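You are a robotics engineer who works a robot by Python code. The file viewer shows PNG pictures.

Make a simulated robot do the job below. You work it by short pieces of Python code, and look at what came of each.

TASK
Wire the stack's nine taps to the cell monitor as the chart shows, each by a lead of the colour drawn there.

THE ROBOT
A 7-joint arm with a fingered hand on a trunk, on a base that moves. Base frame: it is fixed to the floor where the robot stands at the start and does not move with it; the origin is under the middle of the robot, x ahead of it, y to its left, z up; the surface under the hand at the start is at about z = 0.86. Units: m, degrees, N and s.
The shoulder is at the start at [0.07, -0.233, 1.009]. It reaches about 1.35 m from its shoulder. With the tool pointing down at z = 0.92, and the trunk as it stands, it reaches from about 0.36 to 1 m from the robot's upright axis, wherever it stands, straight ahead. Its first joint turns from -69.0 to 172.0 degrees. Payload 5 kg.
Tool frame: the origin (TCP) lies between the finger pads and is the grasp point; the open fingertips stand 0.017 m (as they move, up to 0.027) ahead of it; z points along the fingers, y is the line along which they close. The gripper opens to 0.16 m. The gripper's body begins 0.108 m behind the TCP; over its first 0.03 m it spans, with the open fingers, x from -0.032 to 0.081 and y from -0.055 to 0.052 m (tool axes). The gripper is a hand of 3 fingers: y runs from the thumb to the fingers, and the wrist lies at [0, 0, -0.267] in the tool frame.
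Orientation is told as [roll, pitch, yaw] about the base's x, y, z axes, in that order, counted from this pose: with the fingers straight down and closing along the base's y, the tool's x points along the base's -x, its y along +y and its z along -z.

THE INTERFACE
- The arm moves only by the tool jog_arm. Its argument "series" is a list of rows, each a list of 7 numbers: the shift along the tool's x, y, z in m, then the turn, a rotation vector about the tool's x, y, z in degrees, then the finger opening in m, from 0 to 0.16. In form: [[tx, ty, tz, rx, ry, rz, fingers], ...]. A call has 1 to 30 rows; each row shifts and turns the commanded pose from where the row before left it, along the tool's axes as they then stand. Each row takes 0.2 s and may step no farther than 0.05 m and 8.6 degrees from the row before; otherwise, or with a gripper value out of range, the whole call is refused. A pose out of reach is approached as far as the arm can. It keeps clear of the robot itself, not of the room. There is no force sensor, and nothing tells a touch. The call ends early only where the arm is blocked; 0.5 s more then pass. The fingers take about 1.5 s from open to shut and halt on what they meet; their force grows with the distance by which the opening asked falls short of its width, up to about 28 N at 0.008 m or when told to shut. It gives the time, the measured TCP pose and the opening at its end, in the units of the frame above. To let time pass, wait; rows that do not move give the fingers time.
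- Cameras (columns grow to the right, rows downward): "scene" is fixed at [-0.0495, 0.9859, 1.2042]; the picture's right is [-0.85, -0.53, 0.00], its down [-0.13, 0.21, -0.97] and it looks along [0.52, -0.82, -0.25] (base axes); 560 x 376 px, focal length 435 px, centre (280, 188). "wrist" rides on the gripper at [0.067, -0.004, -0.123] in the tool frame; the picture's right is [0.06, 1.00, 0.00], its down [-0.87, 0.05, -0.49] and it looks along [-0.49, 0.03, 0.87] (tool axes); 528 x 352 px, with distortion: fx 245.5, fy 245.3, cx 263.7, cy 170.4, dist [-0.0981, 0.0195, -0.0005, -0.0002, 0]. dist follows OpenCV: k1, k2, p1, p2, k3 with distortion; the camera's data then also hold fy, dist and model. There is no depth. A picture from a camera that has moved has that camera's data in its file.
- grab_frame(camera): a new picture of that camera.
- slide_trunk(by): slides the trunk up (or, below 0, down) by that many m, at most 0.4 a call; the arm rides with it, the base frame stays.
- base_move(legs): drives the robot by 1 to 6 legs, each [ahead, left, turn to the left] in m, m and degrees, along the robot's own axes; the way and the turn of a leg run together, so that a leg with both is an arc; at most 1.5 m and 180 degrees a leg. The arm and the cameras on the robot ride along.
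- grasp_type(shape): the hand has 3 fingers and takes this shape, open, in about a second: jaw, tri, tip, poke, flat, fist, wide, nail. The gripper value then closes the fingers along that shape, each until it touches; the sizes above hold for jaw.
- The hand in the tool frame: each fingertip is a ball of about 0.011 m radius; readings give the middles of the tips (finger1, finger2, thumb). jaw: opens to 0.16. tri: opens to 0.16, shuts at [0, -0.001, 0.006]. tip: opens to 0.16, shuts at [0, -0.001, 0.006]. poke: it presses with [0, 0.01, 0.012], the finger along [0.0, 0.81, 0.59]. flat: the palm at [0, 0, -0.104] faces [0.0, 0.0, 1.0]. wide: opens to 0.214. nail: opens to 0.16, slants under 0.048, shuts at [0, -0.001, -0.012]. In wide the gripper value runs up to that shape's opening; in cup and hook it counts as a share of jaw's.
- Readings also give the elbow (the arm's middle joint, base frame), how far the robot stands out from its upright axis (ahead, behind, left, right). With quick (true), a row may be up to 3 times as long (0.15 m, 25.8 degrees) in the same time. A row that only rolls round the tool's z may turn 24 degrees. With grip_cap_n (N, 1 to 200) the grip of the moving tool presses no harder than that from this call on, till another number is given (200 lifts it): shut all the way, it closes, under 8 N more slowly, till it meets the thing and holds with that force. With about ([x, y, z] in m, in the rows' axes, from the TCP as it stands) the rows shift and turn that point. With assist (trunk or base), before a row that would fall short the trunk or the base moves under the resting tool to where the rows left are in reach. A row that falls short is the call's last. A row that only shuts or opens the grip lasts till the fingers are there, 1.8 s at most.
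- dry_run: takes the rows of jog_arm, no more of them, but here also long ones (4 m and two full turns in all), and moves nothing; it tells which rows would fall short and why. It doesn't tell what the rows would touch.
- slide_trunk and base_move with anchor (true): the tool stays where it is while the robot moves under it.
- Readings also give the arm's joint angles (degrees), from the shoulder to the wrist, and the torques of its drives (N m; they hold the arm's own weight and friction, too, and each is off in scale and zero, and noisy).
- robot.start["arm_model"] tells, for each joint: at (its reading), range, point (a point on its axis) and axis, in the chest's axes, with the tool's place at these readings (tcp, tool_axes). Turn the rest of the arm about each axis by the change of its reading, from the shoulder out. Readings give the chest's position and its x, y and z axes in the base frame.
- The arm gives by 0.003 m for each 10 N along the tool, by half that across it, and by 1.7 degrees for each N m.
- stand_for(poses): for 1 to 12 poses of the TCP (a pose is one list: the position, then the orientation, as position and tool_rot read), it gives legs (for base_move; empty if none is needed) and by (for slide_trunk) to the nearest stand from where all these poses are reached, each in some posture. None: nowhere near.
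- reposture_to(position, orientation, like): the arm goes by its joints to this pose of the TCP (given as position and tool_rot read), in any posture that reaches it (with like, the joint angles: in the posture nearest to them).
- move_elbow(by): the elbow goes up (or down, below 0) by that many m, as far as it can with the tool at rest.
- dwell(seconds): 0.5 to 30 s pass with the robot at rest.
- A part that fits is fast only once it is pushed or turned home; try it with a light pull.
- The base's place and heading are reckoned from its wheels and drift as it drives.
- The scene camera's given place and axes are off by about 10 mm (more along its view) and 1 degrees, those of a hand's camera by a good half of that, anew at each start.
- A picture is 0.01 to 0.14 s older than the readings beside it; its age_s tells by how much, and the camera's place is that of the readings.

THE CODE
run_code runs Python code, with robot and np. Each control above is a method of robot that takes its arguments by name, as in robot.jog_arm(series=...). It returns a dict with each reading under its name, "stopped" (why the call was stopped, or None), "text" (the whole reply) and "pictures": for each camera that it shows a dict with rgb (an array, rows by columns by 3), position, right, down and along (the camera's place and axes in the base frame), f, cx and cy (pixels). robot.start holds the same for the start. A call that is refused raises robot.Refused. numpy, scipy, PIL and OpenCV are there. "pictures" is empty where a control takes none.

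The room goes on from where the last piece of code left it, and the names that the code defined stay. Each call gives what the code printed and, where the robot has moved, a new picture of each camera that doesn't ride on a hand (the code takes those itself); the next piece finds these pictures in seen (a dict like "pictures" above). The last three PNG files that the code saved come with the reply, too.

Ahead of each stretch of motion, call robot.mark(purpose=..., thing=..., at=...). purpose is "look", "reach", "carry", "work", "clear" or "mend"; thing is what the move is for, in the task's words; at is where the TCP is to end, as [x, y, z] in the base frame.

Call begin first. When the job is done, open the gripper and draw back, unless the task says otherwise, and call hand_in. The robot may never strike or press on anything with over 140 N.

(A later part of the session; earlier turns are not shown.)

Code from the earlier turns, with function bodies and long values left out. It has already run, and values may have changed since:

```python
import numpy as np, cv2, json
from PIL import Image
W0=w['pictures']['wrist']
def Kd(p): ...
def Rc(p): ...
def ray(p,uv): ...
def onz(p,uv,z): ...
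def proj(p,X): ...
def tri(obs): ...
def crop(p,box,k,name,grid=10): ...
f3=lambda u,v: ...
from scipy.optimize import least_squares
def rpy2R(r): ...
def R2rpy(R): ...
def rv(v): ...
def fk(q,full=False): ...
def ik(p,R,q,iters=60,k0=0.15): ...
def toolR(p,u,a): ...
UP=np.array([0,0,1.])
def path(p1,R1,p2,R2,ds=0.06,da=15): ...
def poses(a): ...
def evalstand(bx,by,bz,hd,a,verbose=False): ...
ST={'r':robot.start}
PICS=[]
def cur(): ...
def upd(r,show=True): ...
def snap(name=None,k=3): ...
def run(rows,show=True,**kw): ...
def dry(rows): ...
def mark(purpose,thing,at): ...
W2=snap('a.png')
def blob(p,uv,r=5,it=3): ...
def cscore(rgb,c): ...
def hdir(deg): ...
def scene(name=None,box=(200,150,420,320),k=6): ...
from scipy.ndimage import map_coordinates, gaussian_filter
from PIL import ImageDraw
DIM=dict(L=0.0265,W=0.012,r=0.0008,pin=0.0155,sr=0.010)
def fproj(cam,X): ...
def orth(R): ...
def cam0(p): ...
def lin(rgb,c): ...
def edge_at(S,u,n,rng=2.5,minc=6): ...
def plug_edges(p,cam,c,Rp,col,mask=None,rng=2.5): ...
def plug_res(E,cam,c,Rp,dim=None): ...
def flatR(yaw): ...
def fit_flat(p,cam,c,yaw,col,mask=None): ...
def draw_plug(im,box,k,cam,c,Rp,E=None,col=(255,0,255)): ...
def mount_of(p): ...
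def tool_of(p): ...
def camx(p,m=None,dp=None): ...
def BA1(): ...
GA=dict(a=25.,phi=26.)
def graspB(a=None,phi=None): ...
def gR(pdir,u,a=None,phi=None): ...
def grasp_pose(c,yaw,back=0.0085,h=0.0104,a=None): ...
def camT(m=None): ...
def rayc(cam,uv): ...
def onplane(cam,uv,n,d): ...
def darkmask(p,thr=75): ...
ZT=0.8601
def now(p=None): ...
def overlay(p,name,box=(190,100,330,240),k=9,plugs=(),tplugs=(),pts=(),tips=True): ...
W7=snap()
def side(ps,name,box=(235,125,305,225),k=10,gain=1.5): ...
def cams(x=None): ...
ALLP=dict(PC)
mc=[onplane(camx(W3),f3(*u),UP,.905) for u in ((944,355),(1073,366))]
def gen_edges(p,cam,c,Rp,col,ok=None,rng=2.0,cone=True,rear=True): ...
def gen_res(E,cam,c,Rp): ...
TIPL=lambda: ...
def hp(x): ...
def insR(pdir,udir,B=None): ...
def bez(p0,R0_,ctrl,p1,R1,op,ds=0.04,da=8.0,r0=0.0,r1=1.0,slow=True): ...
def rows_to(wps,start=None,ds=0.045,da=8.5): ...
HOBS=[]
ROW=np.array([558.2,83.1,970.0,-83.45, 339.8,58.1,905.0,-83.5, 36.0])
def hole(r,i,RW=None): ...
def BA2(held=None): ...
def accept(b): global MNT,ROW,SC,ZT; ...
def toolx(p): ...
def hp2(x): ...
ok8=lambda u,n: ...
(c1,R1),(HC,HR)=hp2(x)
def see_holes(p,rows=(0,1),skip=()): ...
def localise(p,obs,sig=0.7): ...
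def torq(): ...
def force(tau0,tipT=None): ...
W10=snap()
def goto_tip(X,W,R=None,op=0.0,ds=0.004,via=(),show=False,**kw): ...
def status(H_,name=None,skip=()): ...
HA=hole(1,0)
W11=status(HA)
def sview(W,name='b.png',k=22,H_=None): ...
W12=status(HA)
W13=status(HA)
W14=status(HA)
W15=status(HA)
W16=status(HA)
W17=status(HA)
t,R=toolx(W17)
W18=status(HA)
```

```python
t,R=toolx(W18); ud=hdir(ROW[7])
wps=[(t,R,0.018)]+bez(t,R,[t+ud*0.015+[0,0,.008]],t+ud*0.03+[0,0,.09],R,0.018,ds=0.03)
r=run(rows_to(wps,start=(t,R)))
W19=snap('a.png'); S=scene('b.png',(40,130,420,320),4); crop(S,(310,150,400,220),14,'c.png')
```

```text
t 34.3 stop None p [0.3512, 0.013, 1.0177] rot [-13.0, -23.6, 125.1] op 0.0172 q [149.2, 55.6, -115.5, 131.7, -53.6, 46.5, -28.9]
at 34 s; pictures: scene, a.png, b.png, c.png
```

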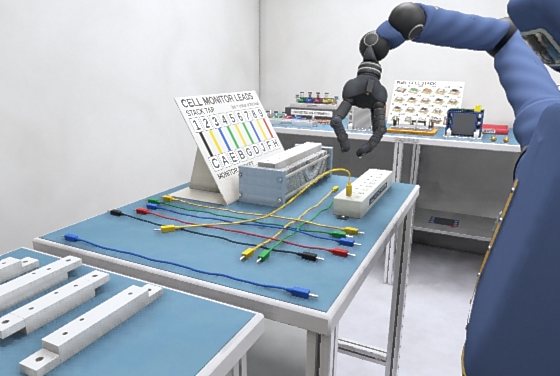

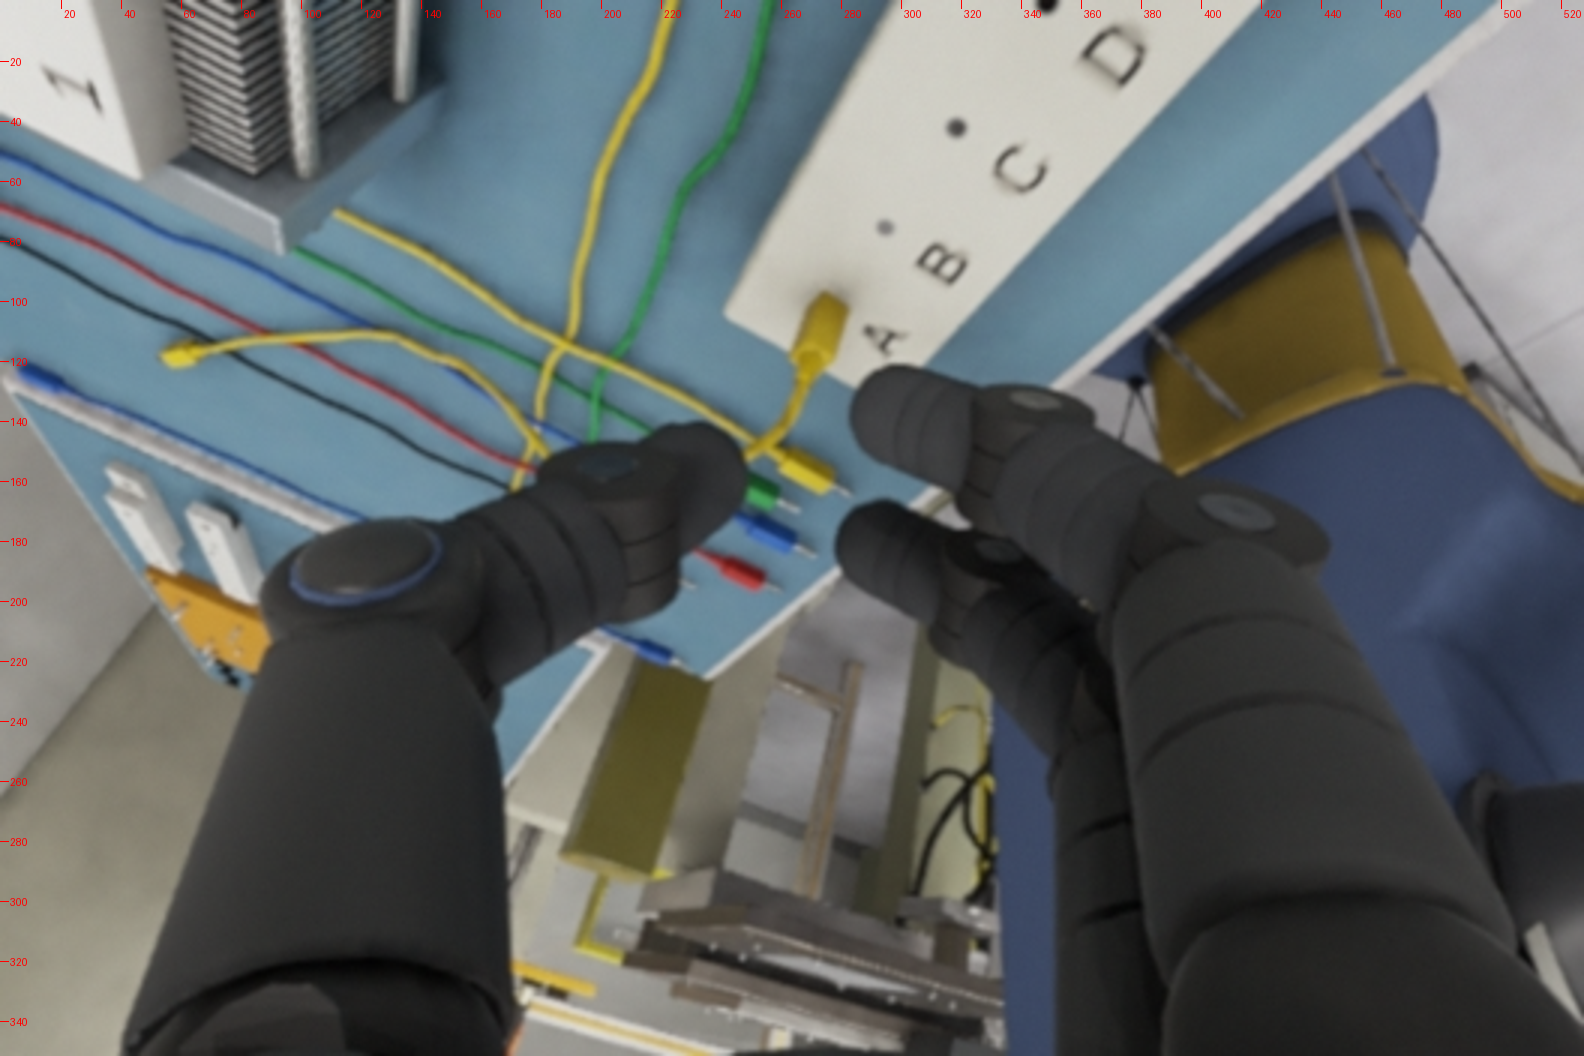

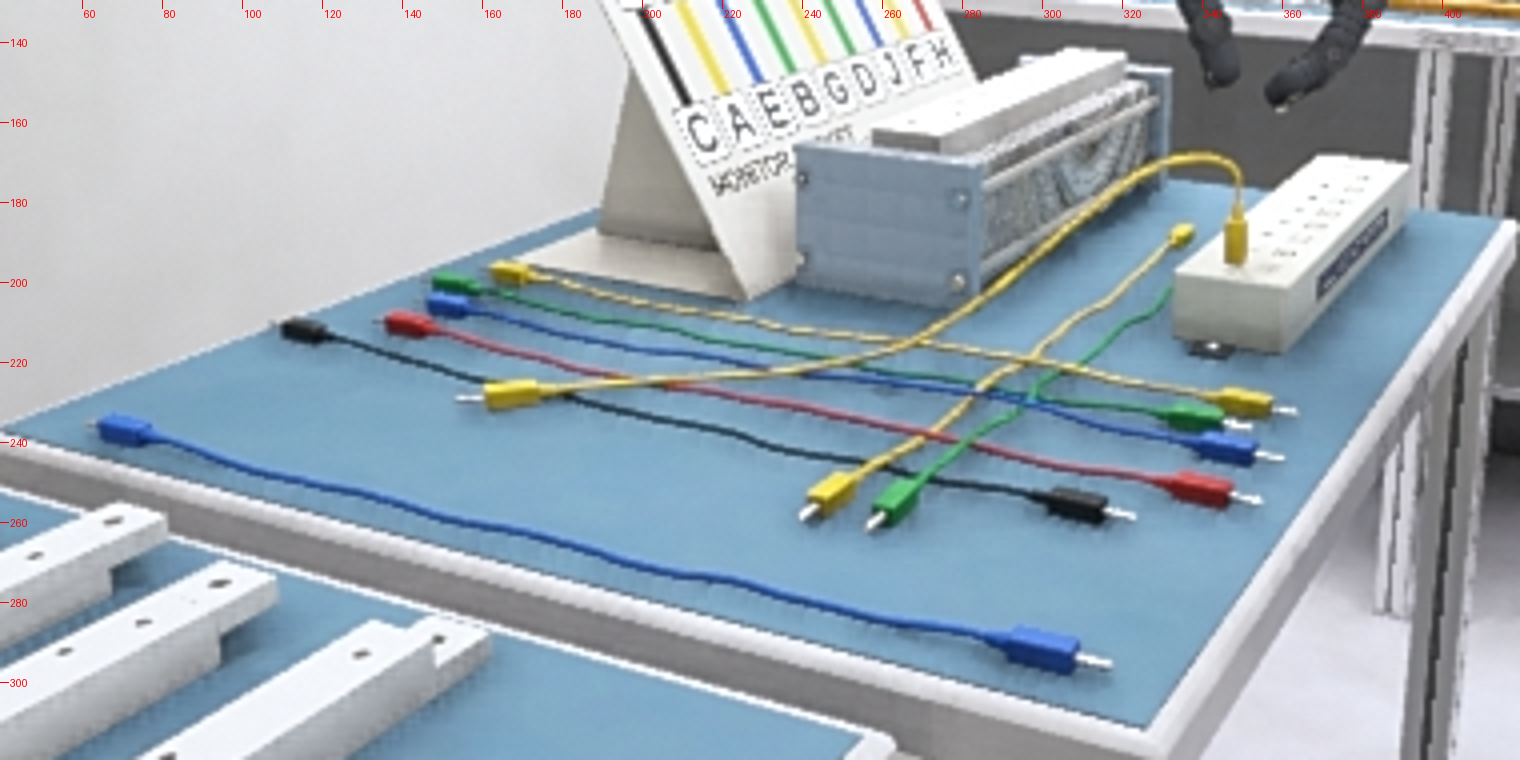

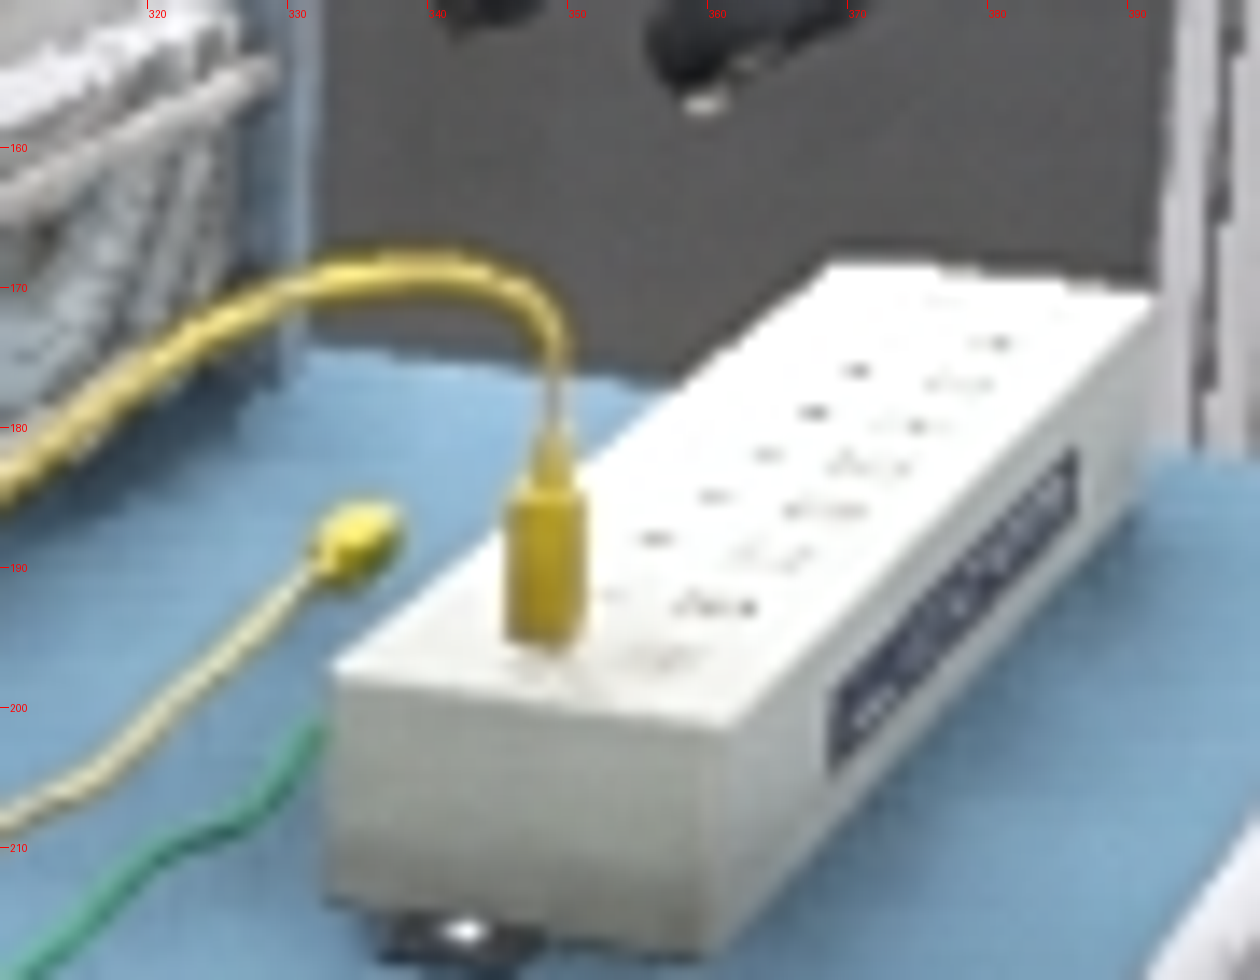

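```python
W19['dp']=np.zeros(6); ob=see_holes(W19); localise(W19,ob); HOBS+=ob
for W in (W10,W11,W12,W13): HOBS+=see_holes(W)
for W in (W14,W15,W16,W17,W18): HOBS+=see_holes(W)+[(1,1,W,blob(W,fproj(camx(W),hole(1,1))[0],5))]
b,o=BA2(); accept(b); cT=camT()
def circ(cam,c,Rp,s,r_,a0=0,a1=360,n=40):
    a=np.radians(np.linspace(a0,a1,n)); return fproj(cam,c+np.c_[np.full(n,s),r_*np.sin(a),r_*np.cos(a)]@Rp.T)
def draw_rear(im,box,k,cam,c,Rp,col=(0,255,0)):
    d=ImageDraw.Draw(im); T=lambda U:[tuple(x) for x in (U-np.array(box[:2])+.5)*k]
    d.line(T(circ(cam,c,Rp,-DIM['L']/2,CONE[0])),fill=col); d.line(T(circ(cam,c,Rp,-DIM['L']/2-CONE[2],CONE[1])),fill=col)
    h=DIM['W']/2; d.line(T(fproj(cam,c+np.array([[-DIM['L']/2,a*h,b_*h] for a,b_ in((1,1),(1,-1),(-1,-1),(-1,1),(1,1))])@Rp.T)),fill=col)
    d.line(T(fproj(cam,c+np.array([[-DIM['L']/2,-h,h],[DIM['L']/2,-h,h]])@Rp.T)),fill=col)
CONE=[0.0036,0.0025,0.010]
def upright(az): u=hdir(az); return np.array([-UP,np.cross(u,-UP),u]).T
def rearview(W,cam,c,Rp,name,gain=2.2,box=(243,160,283,210),k=20,E=None):
    im=crop(np.clip(W['rgb']*gain,0,255).astype(np.uint8),box,k,None); i2=im.copy(); draw_rear(i2,box,k,cam,c,Rp)
    if E is not None:
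        d=ImageDraw.Draw(i2)
        for e in E: x,y=(e[4:6]-box[:2]+.5)*k; d.ellipse([x-2,y-2,x+2,y+2],fill=(255,0,255))
    o=Image.new('RGB',(im.width*2,im.height)); o.paste(im,(0,0)); o.paste(i2,(im.width,0)); o.save(name)
cA=hole(1,0)+[0,0,.0135]
rearview(W18,camx(W18),cA,upright(ROW[7]-12),'a.png'); rearview(W19,camx(W19),cA,upright(ROW[7]-12),'b.png',1.3,(252,92,292,142))
```

```text
holes [(1, 1), (1, 2)] dp [-0.26  2.18  0.67  0.04  0.01  0.  ] res 0.7
m [ 0.86 -0.79 -5.09  0.07  0.07  0.27] +- [0.71 0.61 0.86 0.1  0.09 0.1 ]
sc [-8.47  8.47 -0.72 -1.25 -0.03 -0.49] +- [2.2  2.1  1.98 0.09 0.14 0.07]
z [866.26] +- [0.8]
row [558.55  81.18 969.74 -83.42 340.21  55.65 905.07 -83.46  35.96] +- [0.5  0.68 0.8  0.12 0.62 0.59 0.8  0.13 0.09]
dim [27.13 11.39 16.08] +- [0.26 0.06 0.19]
[[ 1.89 -7.15 -0.44  0.02 -0.01 -0.26]
 [ 0.34  0.23  0.16 -0.01 -0.06 -0.01]
 [-0.84 -0.28  0.46 -0.01  0.1  -0.01]
 [-0.3  -1.36  0.11 -0.05 -0.    0.02]
 [ 0.14 -0.16 -0.06 -0.02 -0.01  0.04]
 [ 0.01 -0.13  0.13 -0.01 -0.    0.02]
 [-0.   -0.   -0.    0.    0.   -0.  ]
 [-0.   -0.    0.    0.    0.    0.  ]
 [-0.   -0.    0.   -0.    0.    0.  ]
 [ 0.42  0.12 -0.22  0.   -0.01  0.  ]
 [-0.2   0.26  0.4   0.    0.   -0.  ]
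 [-0.88 -0.56  0.21  0.    0.01  0.01]
 [ 0.09 -0.3  -0.23 -0.   -0.    0.01]
 [-0.08  0.07  0.04  0.    0.    0.01]
 [ 0.26  0.39 -0.05 -0.   -0.   -0.  ]
 [ 0.54 -0.63 -0.29  0.01 -0.    0.01]
 [-0.37  0.58 -0.28 -0.01  0.   -0.01]
 [ 1.46 -0.12 -0.85 -0.   -0.01 -0.01]
 [ 0.07  0.66  0.4  -0.   -0.   -0.01]
 [-0.36  0.96  0.21  0.01  0.01  0.  ]]
0.4734318398647591
at 34 s; pictures: a.png, b.png
```

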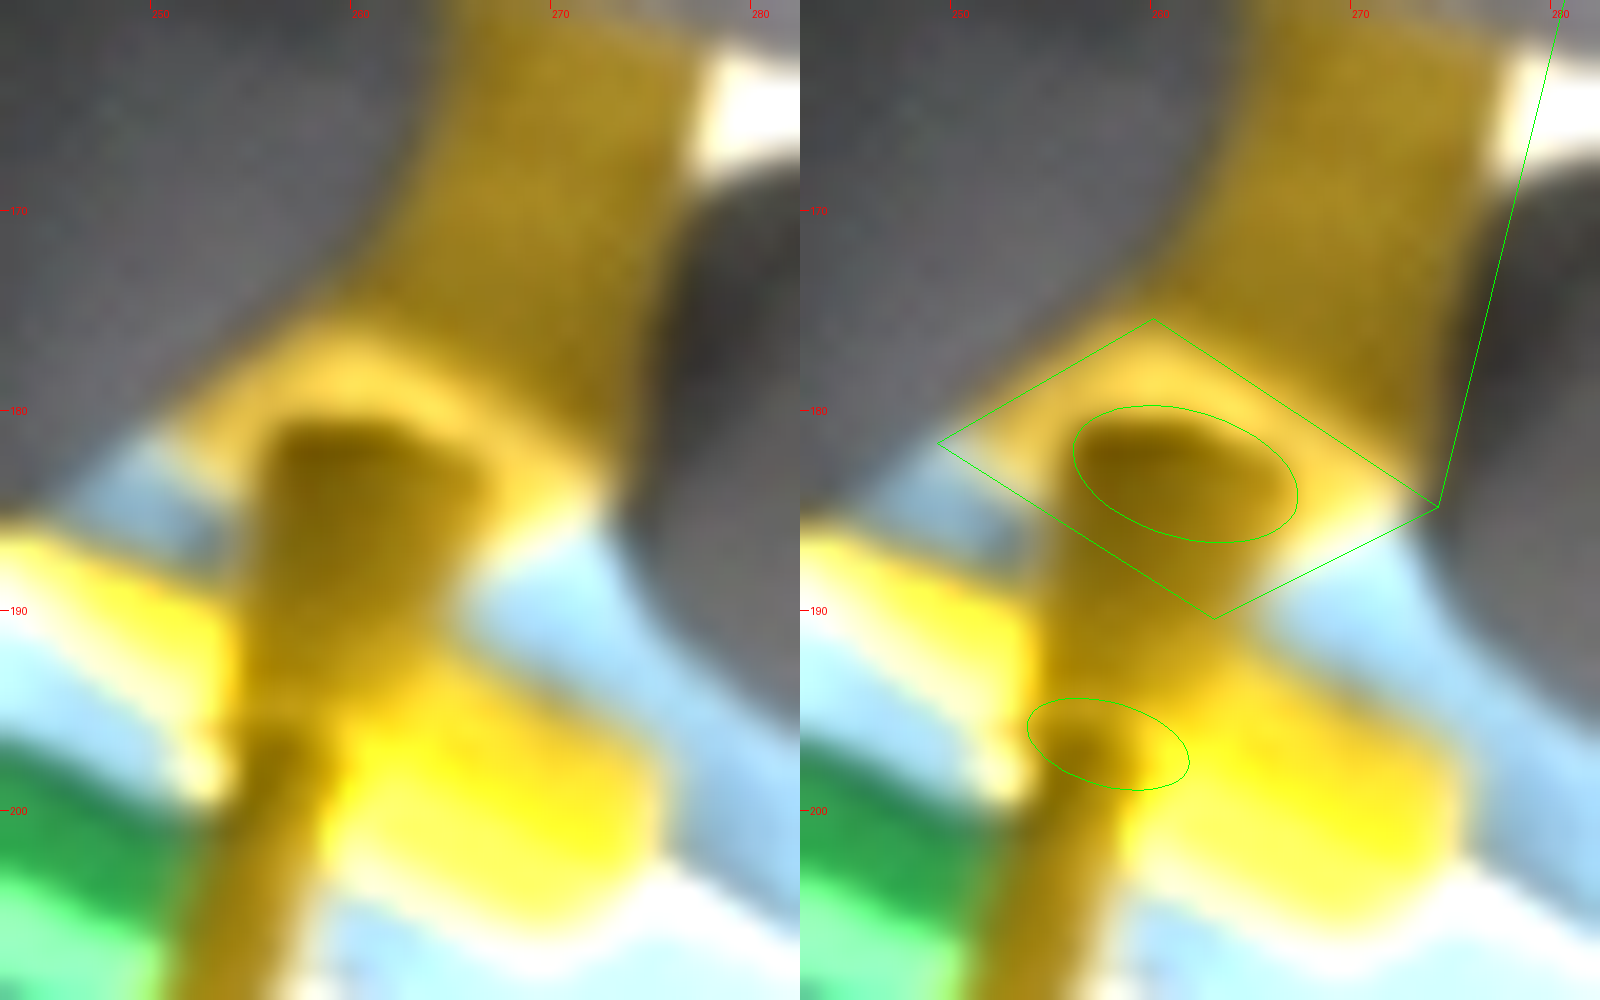

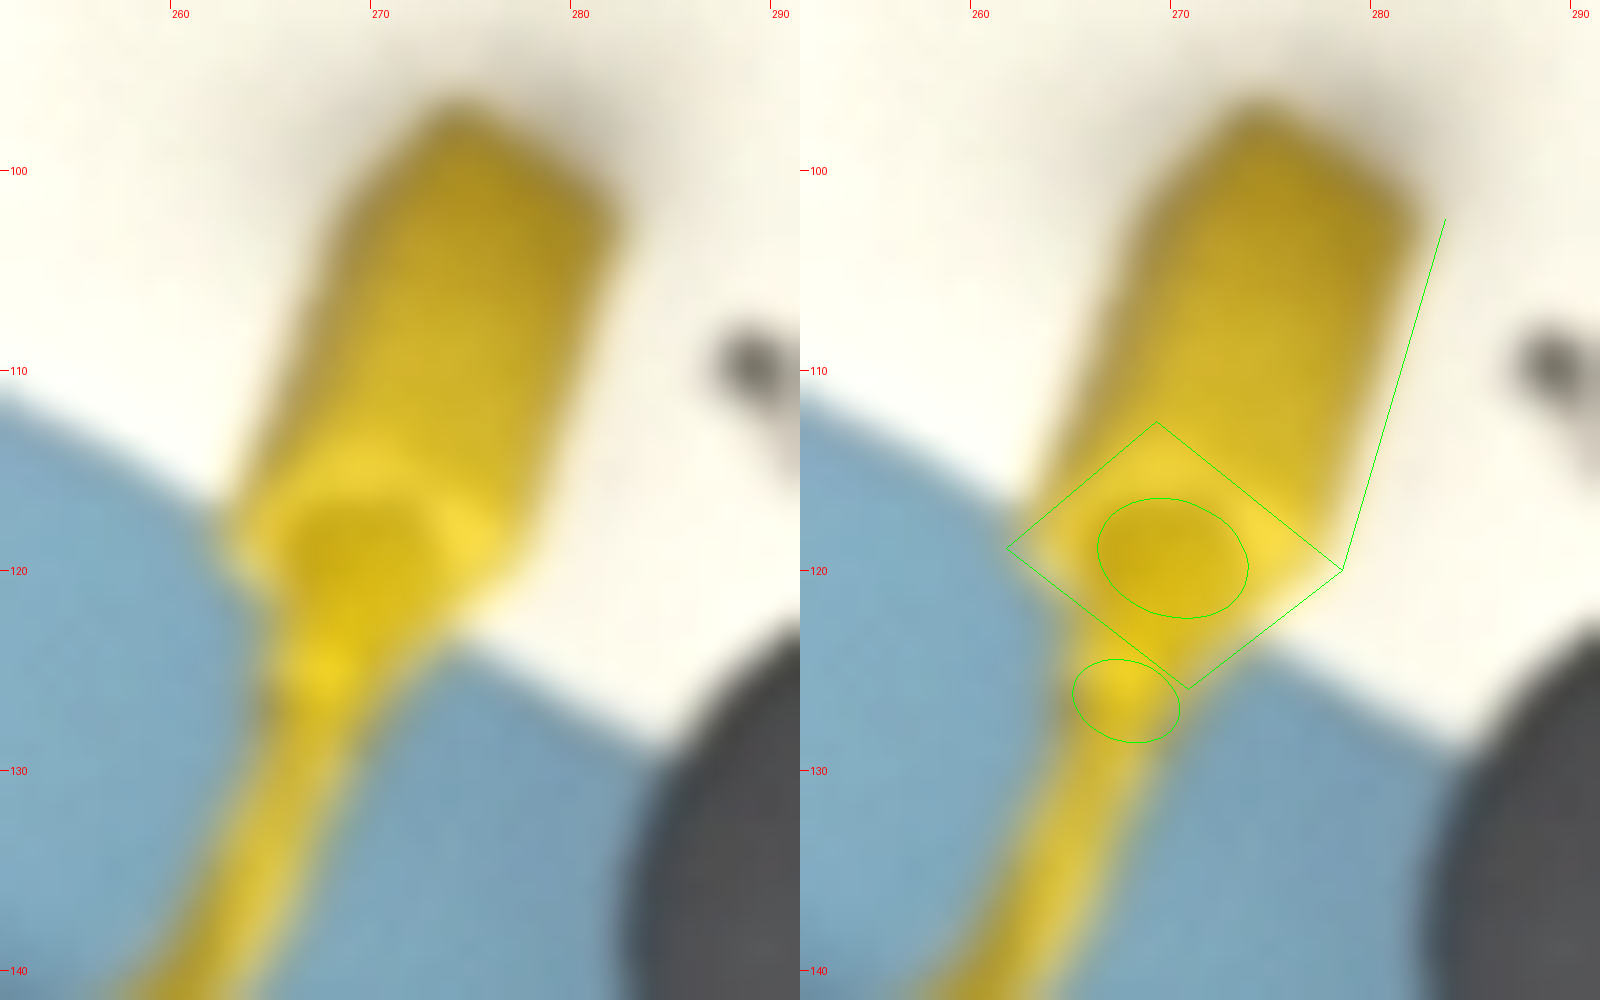

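```python
rd=hdir(-83.44); xd=hdir(6.56); O1=hole(0,0); TF=lambda X:np.c_[(np.atleast_2d(X)-O1)@xd,(np.atleast_2d(X)-O1)@rd,np.atleast_2d(X)[:,2]]
def triw(obs):
    A=np.zeros((3,3));b=np.zeros(3)
    for C,uv in obs:
        v=rayc(C,uv)[0];M=np.eye(3)-np.outer(v,v);A+=M;b+=M@C[0]
    return np.linalg.solve(A,b)
print('plate near',TF(triw([(camx(W2),f3(675,146)),(camx(W19),f3(284,254)),(cams(),(283.5,170.5))])))
print('plate far',TF(triw([(camx(W2),f3(433,331)),(camx(W0),f3(578,173)),(cams(),(238,166))])))
print('strip',TF(onplane(camx(W2),[f3(567,172),f3(466,253)],UP,.97)),'mon',TF(np.array(mc)))
print('chart bl',TF(onplane(camx(W0),f3(697,168),UP,ZT)),'base',TF(onplane(camx(W0),f3(730,465),UP,ZT)),'top',TF(triw([(cams(),f3(525,293)),(camx(W0),f3(667,675))])),'top r',TF(onplane(cams(),f3(765,272),xd,O1@xd+.197)))
print('table',TF(onplane(cams(),[f3(985,940),f3(1255,555),f3(100,715)],UP,ZT)))
print('Y3r',onplane(cams(),(335,188),UP,.866),TF(onplane(cams(),(335,188),UP,.866)), 'Y2f',onplane(cams(),(167,227.7),UP,.866))
for k in ALLP: print(k,TF(ALLP[k][0]))
```

```text
plate near [[-0.0649 -0.0401  0.9573]]
plate far [[ 0.0636 -0.0411  0.9552]]
strip [[-0.0337 -0.023   0.97  ]
 [ 0.0163 -0.0224  0.97  ]] mon [[-0.1911 -0.0271  0.905 ]
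 [-0.2596 -0.0281  0.905 ]]
chart bl [[ 0.0714 -0.0865  0.8606]] base [[ 0.2652 -0.087   0.8606]] top [[ 0.2196 -0.0871  1.1263]] top r [[0.197  0.2907 1.127 ]]
table [[-0.3307 -0.4457  0.8606]
 [-0.3328  0.3518  0.8606]
 [ 0.3061 -0.4504  0.8606]]
Y3r [ 0.4532 -0.1127  0.866 ] [[-0.1268  0.1805  0.866 ]] Y2f [0.6169 0.3807 0.866 ]
Kf [[ 0.2663 -0.2666  0.8663]]
Rf [[ 0.2208 -0.2304  0.8663]]
B1f [[ 0.2238 -0.1912  0.8663]]
G1f [[ 0.2517 -0.1548  0.8663]]
Y2f [[ 0.2426 -0.3754  0.8663]]
Y3l [[-0.1283 -0.3292  0.8658]]
G2l [[-0.1596 -0.3249  0.8658]]
Kn [[-0.2346 -0.2879  0.8658]]
Rn [[-0.2813 -0.2455  0.8658]]
B1n [[-0.2772 -0.1921  0.8658]]
G1n [[-0.2505 -0.1606  0.8658]]
Y2n [[-0.2596 -0.3821  0.8658]]
Y1n [[-0.2668 -0.1276  0.8658]]
Y1f [[ 0.236  -0.118   0.8663]]
at 34 s; pictures: none, as the robot has not moved
```

```python
def hand_spheres(op):
    yf=op/2+0.0105; yt=op/2+0.0115
    S=[(0,-yt,.005,.012),(0,-yt-.011,-.02,.015),(0,-yt-.034,-.055,.018),(0,-.042,-.085,.016)]
    for x in(.015,-.015): S+=[(x,yf,.006,.0105),(x,yf+.019,-.011,.013),(x,yf+.04,-.04,.015),(x,.048,-.075,.015)]
    S+=[(0,.022,-.125,.033),(0,-.022,-.125,.033),(0,0,-.15,.038),(-.025,.025,-.135,.016),(.067,-.002,-.127,.022),(0,0,-.19,.036),(0,0,-.225,.036),(0,0,-.267,.047)]
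    return np.array(S)
SN=['th','thD','thP','thM','f1','f1D','f1P','f1M','f2','f2D','f2P','f2M','palm','palm','palm','box','cam','w','w','j6','j5','fa','fa','fa','fa','elb']
def sdbox(P,lo,hi): d=np.maximum(np.array(lo)-P,P-np.array(hi)); return np.linalg.norm(np.maximum(d,0),axis=1)+np.minimum(d.max(1),0)
def obst(X):
    P=TF(X); D={}
    D['stack']=np.minimum(sdbox(P,(-.066,-.042,.8),(.065,.33,.957)),sdbox(P,(-.034,-.023,.8),(.017,.311,.97)))
    D['mon']=sdbox(P,(-.26,-.028,.8),(-.191,.325,.905))
    e=np.array([.135,.285]); l=np.linalg.norm(e); e=e/l; Q=P[:,[0,2]]-[.071,.8606]
    D['chart']=np.minimum(sdbox(np.c_[Q@e,P[:,1],Q@[e[1],-e[0]]],(0,-.087,0),(l,.34,.004)),sdbox(P,(.075,-.087,.8),(.266,.34,.864)))
    D['chart']=np.minimum(D['chart'],sdbox(P,(.15,-.075,.8),(.2,.34,1.0)))
    D['table']=P[:,2]-ZT
    return D
def ikn(p,R,q):
    r=ST['r']; Cc=np.array(r['chest position']); A=np.array(r['chest axes']).T
    q,e=ik(A.T@(p-Cc),A.T@R,q,12,0.08); P=fk(q,True)[2]@A.T+Cc; return q,e,P
def check(wps,start,show=True):
    q=np.radians(ST['r']['joint angles']); worst={}; p,R=start; em=0; mg=99
    for wp in wps:
        for pp,RR in path(p,R,np.array(wp[0],float),wp[1],.03,8):
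            q,e,P=ikn(pp,RR,q); em=max(em,e); S=hand_spheres(wp[2])
            X=np.r_[pp+S[:,:3]@RR.T,[P[4]],[P[4]+(P[3]-P[4])*s for s in(.2,.4,.6,.8,1)]]; rad=np.r_[S[:,3],.06,.05,.05,.05,.055,.065]
            for k,d in obst(X).items():
                d=d-rad
                if k=='table': d[[0,1,8]]=9
                i=d.argmin()
                if k not in worst or d[i]<worst[k][0]: worst[k]=(float(round(d[i],3)),SN[i])
        p,R=np.array(wp[0],float),wp[1]
    if show: print(worst,'ik',round(em,4),np.degrees(q).round())
    return worst,em,q
GA.update(a=25.,phi=27.5)
F2C=np.array([-0.015,0.0148,0.0058]); TC_=np.array([0,-0.010,0.004]); PINCH=np.array([-0.0078,0.0018,0.005])
def grasp_pose(c,yaw,back=0.0082,dz=0.0,a=None):
    R=gR(hdir(yaw),UP,a); t=np.r_[c[:2],0]-hdir(yaw)*back-R@PINCH
    t[2]=ZT+0.0090+dz-(R@F2C)[2]; return t,R
print('first grasp: f2 height',(toolx(W7)[0]+toolx(W7)[1]@F2C)[2]-ZT)
def pre_of(t,R,h=0.018):
    v=R@(cT[0]-PINCH); v=v/v[2]; v[:2]*=0.7; return t+v*h
st=toolx(W19)
for k in ('Kf','B1f','G1f','Y1f','Rf'):
    pg,Rg=grasp_pose(*ALLP[k]); pp=pre_of(pg,Rg); print(k,pg,R2rpy(Rg))
    wps=bez(*st,[st[0]+[0,.15,.07],pp+[-.1,0.02,.14]],pp,Rg,.016,r1=.85)+[(pg,Rg,.016)]; check(wps,st); dry(rows_to(wps,start=st))
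```

```text
first grasp: f2 height 0.009802905154440933
Kf [0.782  0.3807 0.8779] [  44.7185   53.5046 -124.0711]
{'stack': (0.094, 'f1'), 'mon': (0.094, 'f1'), 'chart': (0.107, 'f2P'), 'table': (0.0, 'thP')} ik 0.0 [ 117.   -2. -116.   94.  -63.  -40. -116.]
20 every row is in reach
fingertips at the last pose, as now bent (base frame): [[0.798, 0.37, 0.894], [0.788, 0.356, 0.87], [0.78, 0.398, 0.866]]
B1f [0.7485 0.3009 0.8779] [  44.7185   53.5046 -124.0711]
{'stack': (0.088, 'f1'), 'mon': (0.093, 'f1'), 'chart': (0.046, 'f2P'), 'table': (0.0, 'thP')} ik 0.0 [ 120.    5. -118.  106.  -64.  -43. -112.]
20 every row is in reach
fingertips at the last pose, as now bent (base frame): [[0.765, 0.29, 0.895], [0.754, 0.276, 0.87], [0.747, 0.318, 0.866]]
G1f [0.7803 0.268  0.8779] [  44.7185   53.5046 -124.0711]
{'stack': (0.073, 'f2P'), 'mon': (0.093, 'f1'), 'chart': (0.011, 'f2P'), 'table': (0.0, 'thP')} ik 0.0 [ 117.   10. -117.  104.  -60.  -44. -120.]
20 every row is in reach
fingertips at the last pose, as now bent (base frame): [[0.797, 0.257, 0.895], [0.786, 0.243, 0.87], [0.779, 0.285, 0.866]]
Y1f [0.7689 0.2297 0.8779] [  44.7185   53.5046 -124.0711]
{'stack': (0.044, 'box'), 'mon': (0.093, 'f1'), 'chart': (-0.021, 'f2P'), 'table': (0.0, 'thP')} ik 0.0 [ 118.   14. -117.  108.  -60.  -46. -121.]
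20 every row is in reach
fingertips at the last pose, as now bent (base frame): [[0.785, 0.22, 0.895], [0.775, 0.206, 0.871], [0.767, 0.247, 0.867]]
Rf [0.741  0.3396 0.8779] [  44.7185   53.5046 -124.0711]
{'stack': (0.094, 'f1'), 'mon': (0.093, 'f1'), 'chart': (0.083, 'f2P'), 'table': (0.0, 'thP')} ik 0.0 [ 120.    0. -118.  103.  -65.  -41. -109.]
20 every row is in reach
fingertips at the last pose, as now bent (base frame): [[0.757, 0.329, 0.895], [0.747, 0.315, 0.87], [0.739, 0.357, 0.866]]
at 34 s; pictures: scene
```

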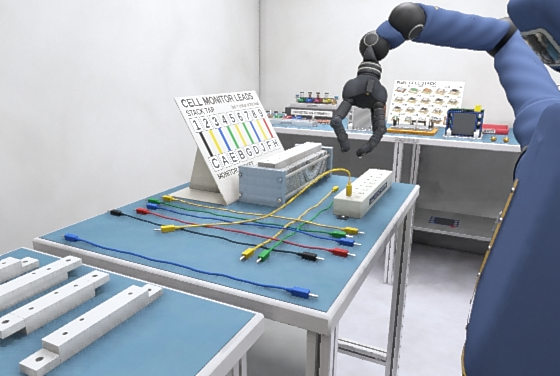

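```python
def here():
    W=PICS[-1]; return toolx(W) if W['tcp'][0].tolist()==list(ST['r']['position']) else cur()
def reach(name,c,yaw,col,ctrl,a=None,r1=.85,r0=0.,h=0.018,go=True,pre=(),st=None):
    st=st or here(); pg,Rg=grasp_pose(c,yaw,a=a); pp=pre_of(pg,Rg,h)
    s2=(pre[-1][0],pre[-1][1]) if pre else st
    wps=list(pre)+bez(*s2,ctrl(s2[0],pp),pp,Rg,.014,r0=r0,r1=r1); w,em,q=check(wps,st); rows=rows_to(wps,start=st)
    d=robot.dry_run(series=rows[:30])['text'].split('\n')[0]; print(len(rows),d)
    if not go or 'every row' not in d: return None
    mark('reach',name,pg); run(rows); return lookplug(c,yaw,col)
def lookplug(c,yaw,col,name='a.png',guess=None):
    W=snap(); C=camx(W); c=np.r_[c[:2],ZT+.0057]
    if guess is not None:
        a_,b_=onplane(C,guess,UP,ZT+.0057); d=b_-a_; d/=np.linalg.norm(d); yaw=np.degrees(np.arctan2(d[1],d[0])); c=b_-d*0.0295
    G.update(W=W,col=col); fitplug(W,c,yaw,col,name); return W
G={}
def fingermask(W):
    cT=camT(); T=np.array(W['tips']); M=np.zeros((352,528),np.uint8)
    segs=[(T[2],T[2]+[0,-.011,-.025],.0115),(T[0],T[0]+[0,.019,-.016],.0098),(T[1],T[1]+[0,.019,-.016],.0098)]
    for a,b_,r_ in segs:
        for s in np.linspace(0,1.6,9):
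            X=a+(b_-a)*s; u=fproj(cT,X)[0]; rr=(r_+(.003 if s>.7 else 0))*245.5/((X-cT[0])@cT[1][:,2])
            cv2.circle(M,(int(u[0]*16),int(u[1]*16)),int((rr+1.5)*16),1,-1,shift=4)
    return M>0
def pin_tip(W,C,c,Rp):
    g=W['rgb'].astype(float)[...,0]; U=fproj(C,[c+Rp[:,0]*(.0135+s) for s in(.009,.016)]); d=U[1]-U[0]; d/=np.linalg.norm(d); n=np.array([d[1],-d[0]]); t=np.arange(-5,5.01,.25); cs=[]
    for k in (-4.5,-3,-1.5):
        v=map_coordinates(g,((U[1]+d*k)+t[:,None]*n)[:,::-1].T,order=1); w=np.clip(v-(v.max()+np.median(v))/2,0,None); cs.append(((w*t).sum()/w.sum(),v.max()-np.median(v)))
    cs=np.array(cs)
    if cs[:,1].min()<20: return None
    off=cs[:,0].mean(); e=edge_at(g,U[1]+n*off,d,3,8)
    return e
def fitplug(W,c,yaw,col,name='a.png',tip=None):
    C=camx(W); M=fingermask(W); ok=lambda u,n:not any(M[int(round(q[1])),int(round(q[0]))] for q in(u,u+2*n))
    c=np.array(c,float); tp=None
    for rng in (6,4,3,2,1.5):
        Rp=flatR(yaw); E=gen_edges(W,C,c,Rp,col,ok,rng,cone=True,rear=(col!='K' and rng<4)); tp=tip if tip is not None else (pin_tip(W,C,c,Rp) if rng<=4 else None)
        def f(x):
            cc=c+[x[0]/1e3,x[1]/1e3,0]; RR=flatR(yaw+x[2])
            return np.r_[gen_res(E,C,cc,RR),(fproj(C,cc+RR@TIPL())[0]-tp)*2.5 if tp is not None else [],x*0.05]
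        o=least_squares(f,np.zeros(3),loss='soft_l1',f_scale=0.4); c=c+[o.x[0]/1e3,o.x[1]/1e3,0]; yaw+=o.x[2]
    G.update(c=c,yaw=yaw,W=W); print('plug',c,round(yaw,1),len(E),'rms',np.sqrt(np.mean(o.fun**2)).round(2),'tip',tp)
    overlay(W,name,box=(205,115,325,225),k=8,plugs=[(c,flatR(yaw),E[:,1:])],tips=False,pts=[tp] if tp is not None else [])
reach('black lead, far plug',*ALLP['Kf'],'K',lambda a,b:[a+[0,.15,.07],b+[-.1,0.02,.14]]); print(ST['r']['fingertips'])
```

```text
{'stack': (0.094, 'f1'), 'mon': (0.094, 'f1'), 'chart': (0.108, 'f2P'), 'table': (0.019, 'thP')} ik 0.0 [ 119.   -3. -116.   95.  -64.  -38. -114.]
19 every row is in reach
t 39.3 stop None p [0.7692, 0.3845, 0.8936] rot [44.4, 53.5, -124.5] op 0.0141 q [128.1, -8.1, -126.7, 97.9, -55.7, -31.9, -105.6]
plug [0.7921 0.3761 0.8663] 4.3 61 rms 0.48 tip [273.7263 138.6732]
[[0.0146, 0.0176, 0.006], [-0.0154, 0.0179, 0.0059], [0.0007, -0.0191, 0.0049]]
at 39 s; pictures: scene, a.png
```

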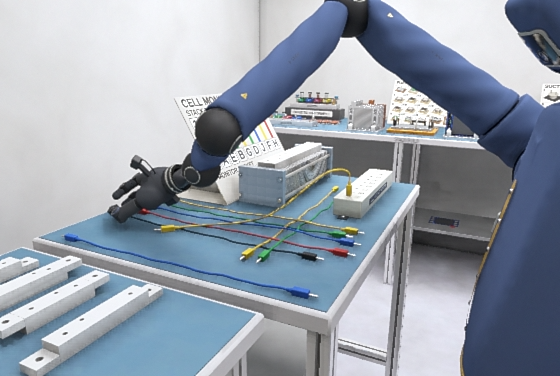

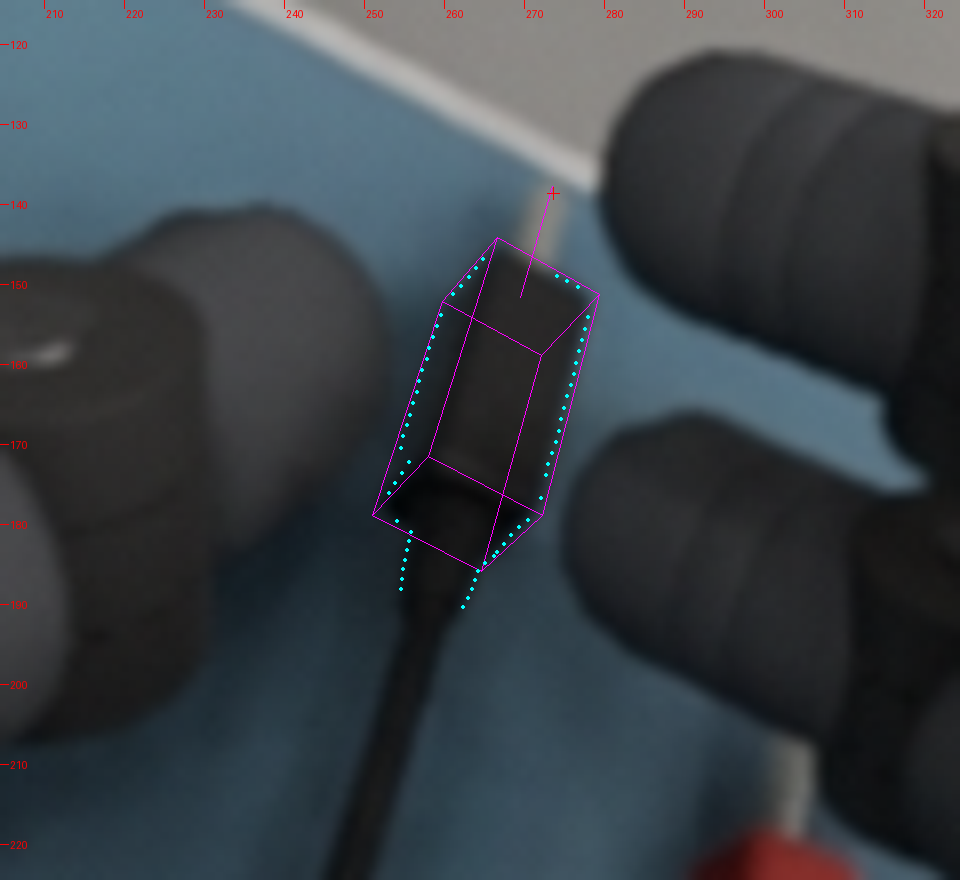

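```python
def down(a=None):
    pg,Rg=grasp_pose(G['c'],G['yaw'],dz=0.0045,a=a); run(rows_to([(pg,Rg,.014,0.008)],start=here()),False); W=snap(); fitplug(W,G['c'],G['yaw'],G['col'],'a.png')
    pg,Rg=grasp_pose(G['c'],G['yaw'],dz=0.0045,a=a); t,R=toolx(W); print('err (p,s,u)',((t-pg)@flatR(G['yaw'])*1e3).round(1),'tau',torq())
def close(a=None):
    t,R=here(); p1,Rg=grasp_pose(G['c'],G['yaw'],dz=0.002,a=a); p2,_=grasp_pose(G['c'],G['yaw'],dz=0.0,a=a)
    r=run(rows_to([(p1,Rg,0.0),(p2,Rg,0.0),(p2,Rg,0.0)],start=(t,R)),False); W=snap(); G['Wc']=W; t,R=toolx(W)
    G['hc'],G['hR']=R.T@(G['c']-t),R.T@flatR(G['yaw']); print('closed',r['opening'],np.ravel(r['fingertips']),'tau',torq(),'f2 h',((t+R@F2C)[2]-ZT).round(4),'unmoved plug (p,s,u)',(G['hc']@graspB()*1e3).round(1))
def lift(name,at,dv=(0,0,.05)):
    t,R=here(); mark('carry',name,at); r=run(rows_to([(t+[0,0,.012],R,0.0),(t+dv,R,0.0,.03)],start=(t,R)),False); W=snap(); S=scene(); G['Wl'],G['Sl']=W,S
    print('lifted',r['opening'],np.ravel(r['fingertips'])); return W,S
def sheld(W,S,c,Rp,name='b.png',k=16,half=(22,16),H_=None):
    t,R=toolx(W); u=fproj(cams(),t+R@(c+Rp[:,0]*.008))[0].round().astype(int); box=np.array((u[0]-half[0],u[1]-half[1],u[0]+half[0],u[1]+half[1])); im=crop(S,tuple(box),k,None,grid=5); im2=im.copy(); draw_plug(im2,box,k,cams(),t+R@c,R@Rp)
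    if H_ is not None:
        d=ImageDraw.Draw(im2); x,y=(fproj(cams(),H_)[0]-box[:2]+.5)*k; d.ellipse([x-k,y-k*.3,x+k,y+k*.3],outline=(255,0,0))
    o=Image.new('RGB',(im.width*2,im.height)); o.paste(im,(0,0)); o.paste(im2,(im.width,0)); o.save(name); print('scene tip',fproj(cams(),t+R@(c+Rp@TIPL()))[0].round(2),'root',fproj(cams(),t+R@(c+Rp[:,0]*.0135))[0].round(2))
down(); close(); W,S=lift('black lead, plug to tap 1',hole(0,0)+[0,0,.02],(-.015,0,.05))
sheld(W,S,G['hc'],G['hR']); rearview(W,camT(),G['hc'],G['hR'],'c.png',3.5)
print('first grasp unmoved',(toolx(W7)[1].T@(np.array([0.2574,0.4300,0.8663])-toolx(W7)[0]))@graspB()*1e3,'held',c1@graspB()*1e3,graspB().T@R1)
```

```text
plug [0.7917 0.3761 0.8663] 4.4 52 rms 0.66 tip [269.0645 140.3244]
err (p,s,u) [ 1.3 -1.   0.9] tau [ 47.01  18.04  15.83 -10.6   -0.77  -2.38   0.  ]
closed 0.0017 [ 0.0158  0.005   0.0056 -0.0144  0.0146  0.006   0.0003 -0.0107  0.0042] tau [44.26 17.6  13.67 -9.66 -1.07 -1.07  0.  ] f2 h 0.0114 unmoved plug (p,s,u) [ 10.4  -5.6 -14. ]
lifted 0.0002 [ 0.015   0.0028  0.0038 -0.0144  0.0146  0.006  -0.0003 -0.0087  0.0047]
scene tip [108.77 192.62] root [113.59 193.54]
first grasp unmoved [ 10.4377  -2.2627 -12.795 ] held [ 10.4379  -5.8758 -11.8397] [[ 0.9956 -0.0917 -0.0171]
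 [ 0.0844  0.9634 -0.2545]
 [ 0.0398  0.252   0.9669]]
at 43 s; pictures: scene, a.png, b.png, c.png
```

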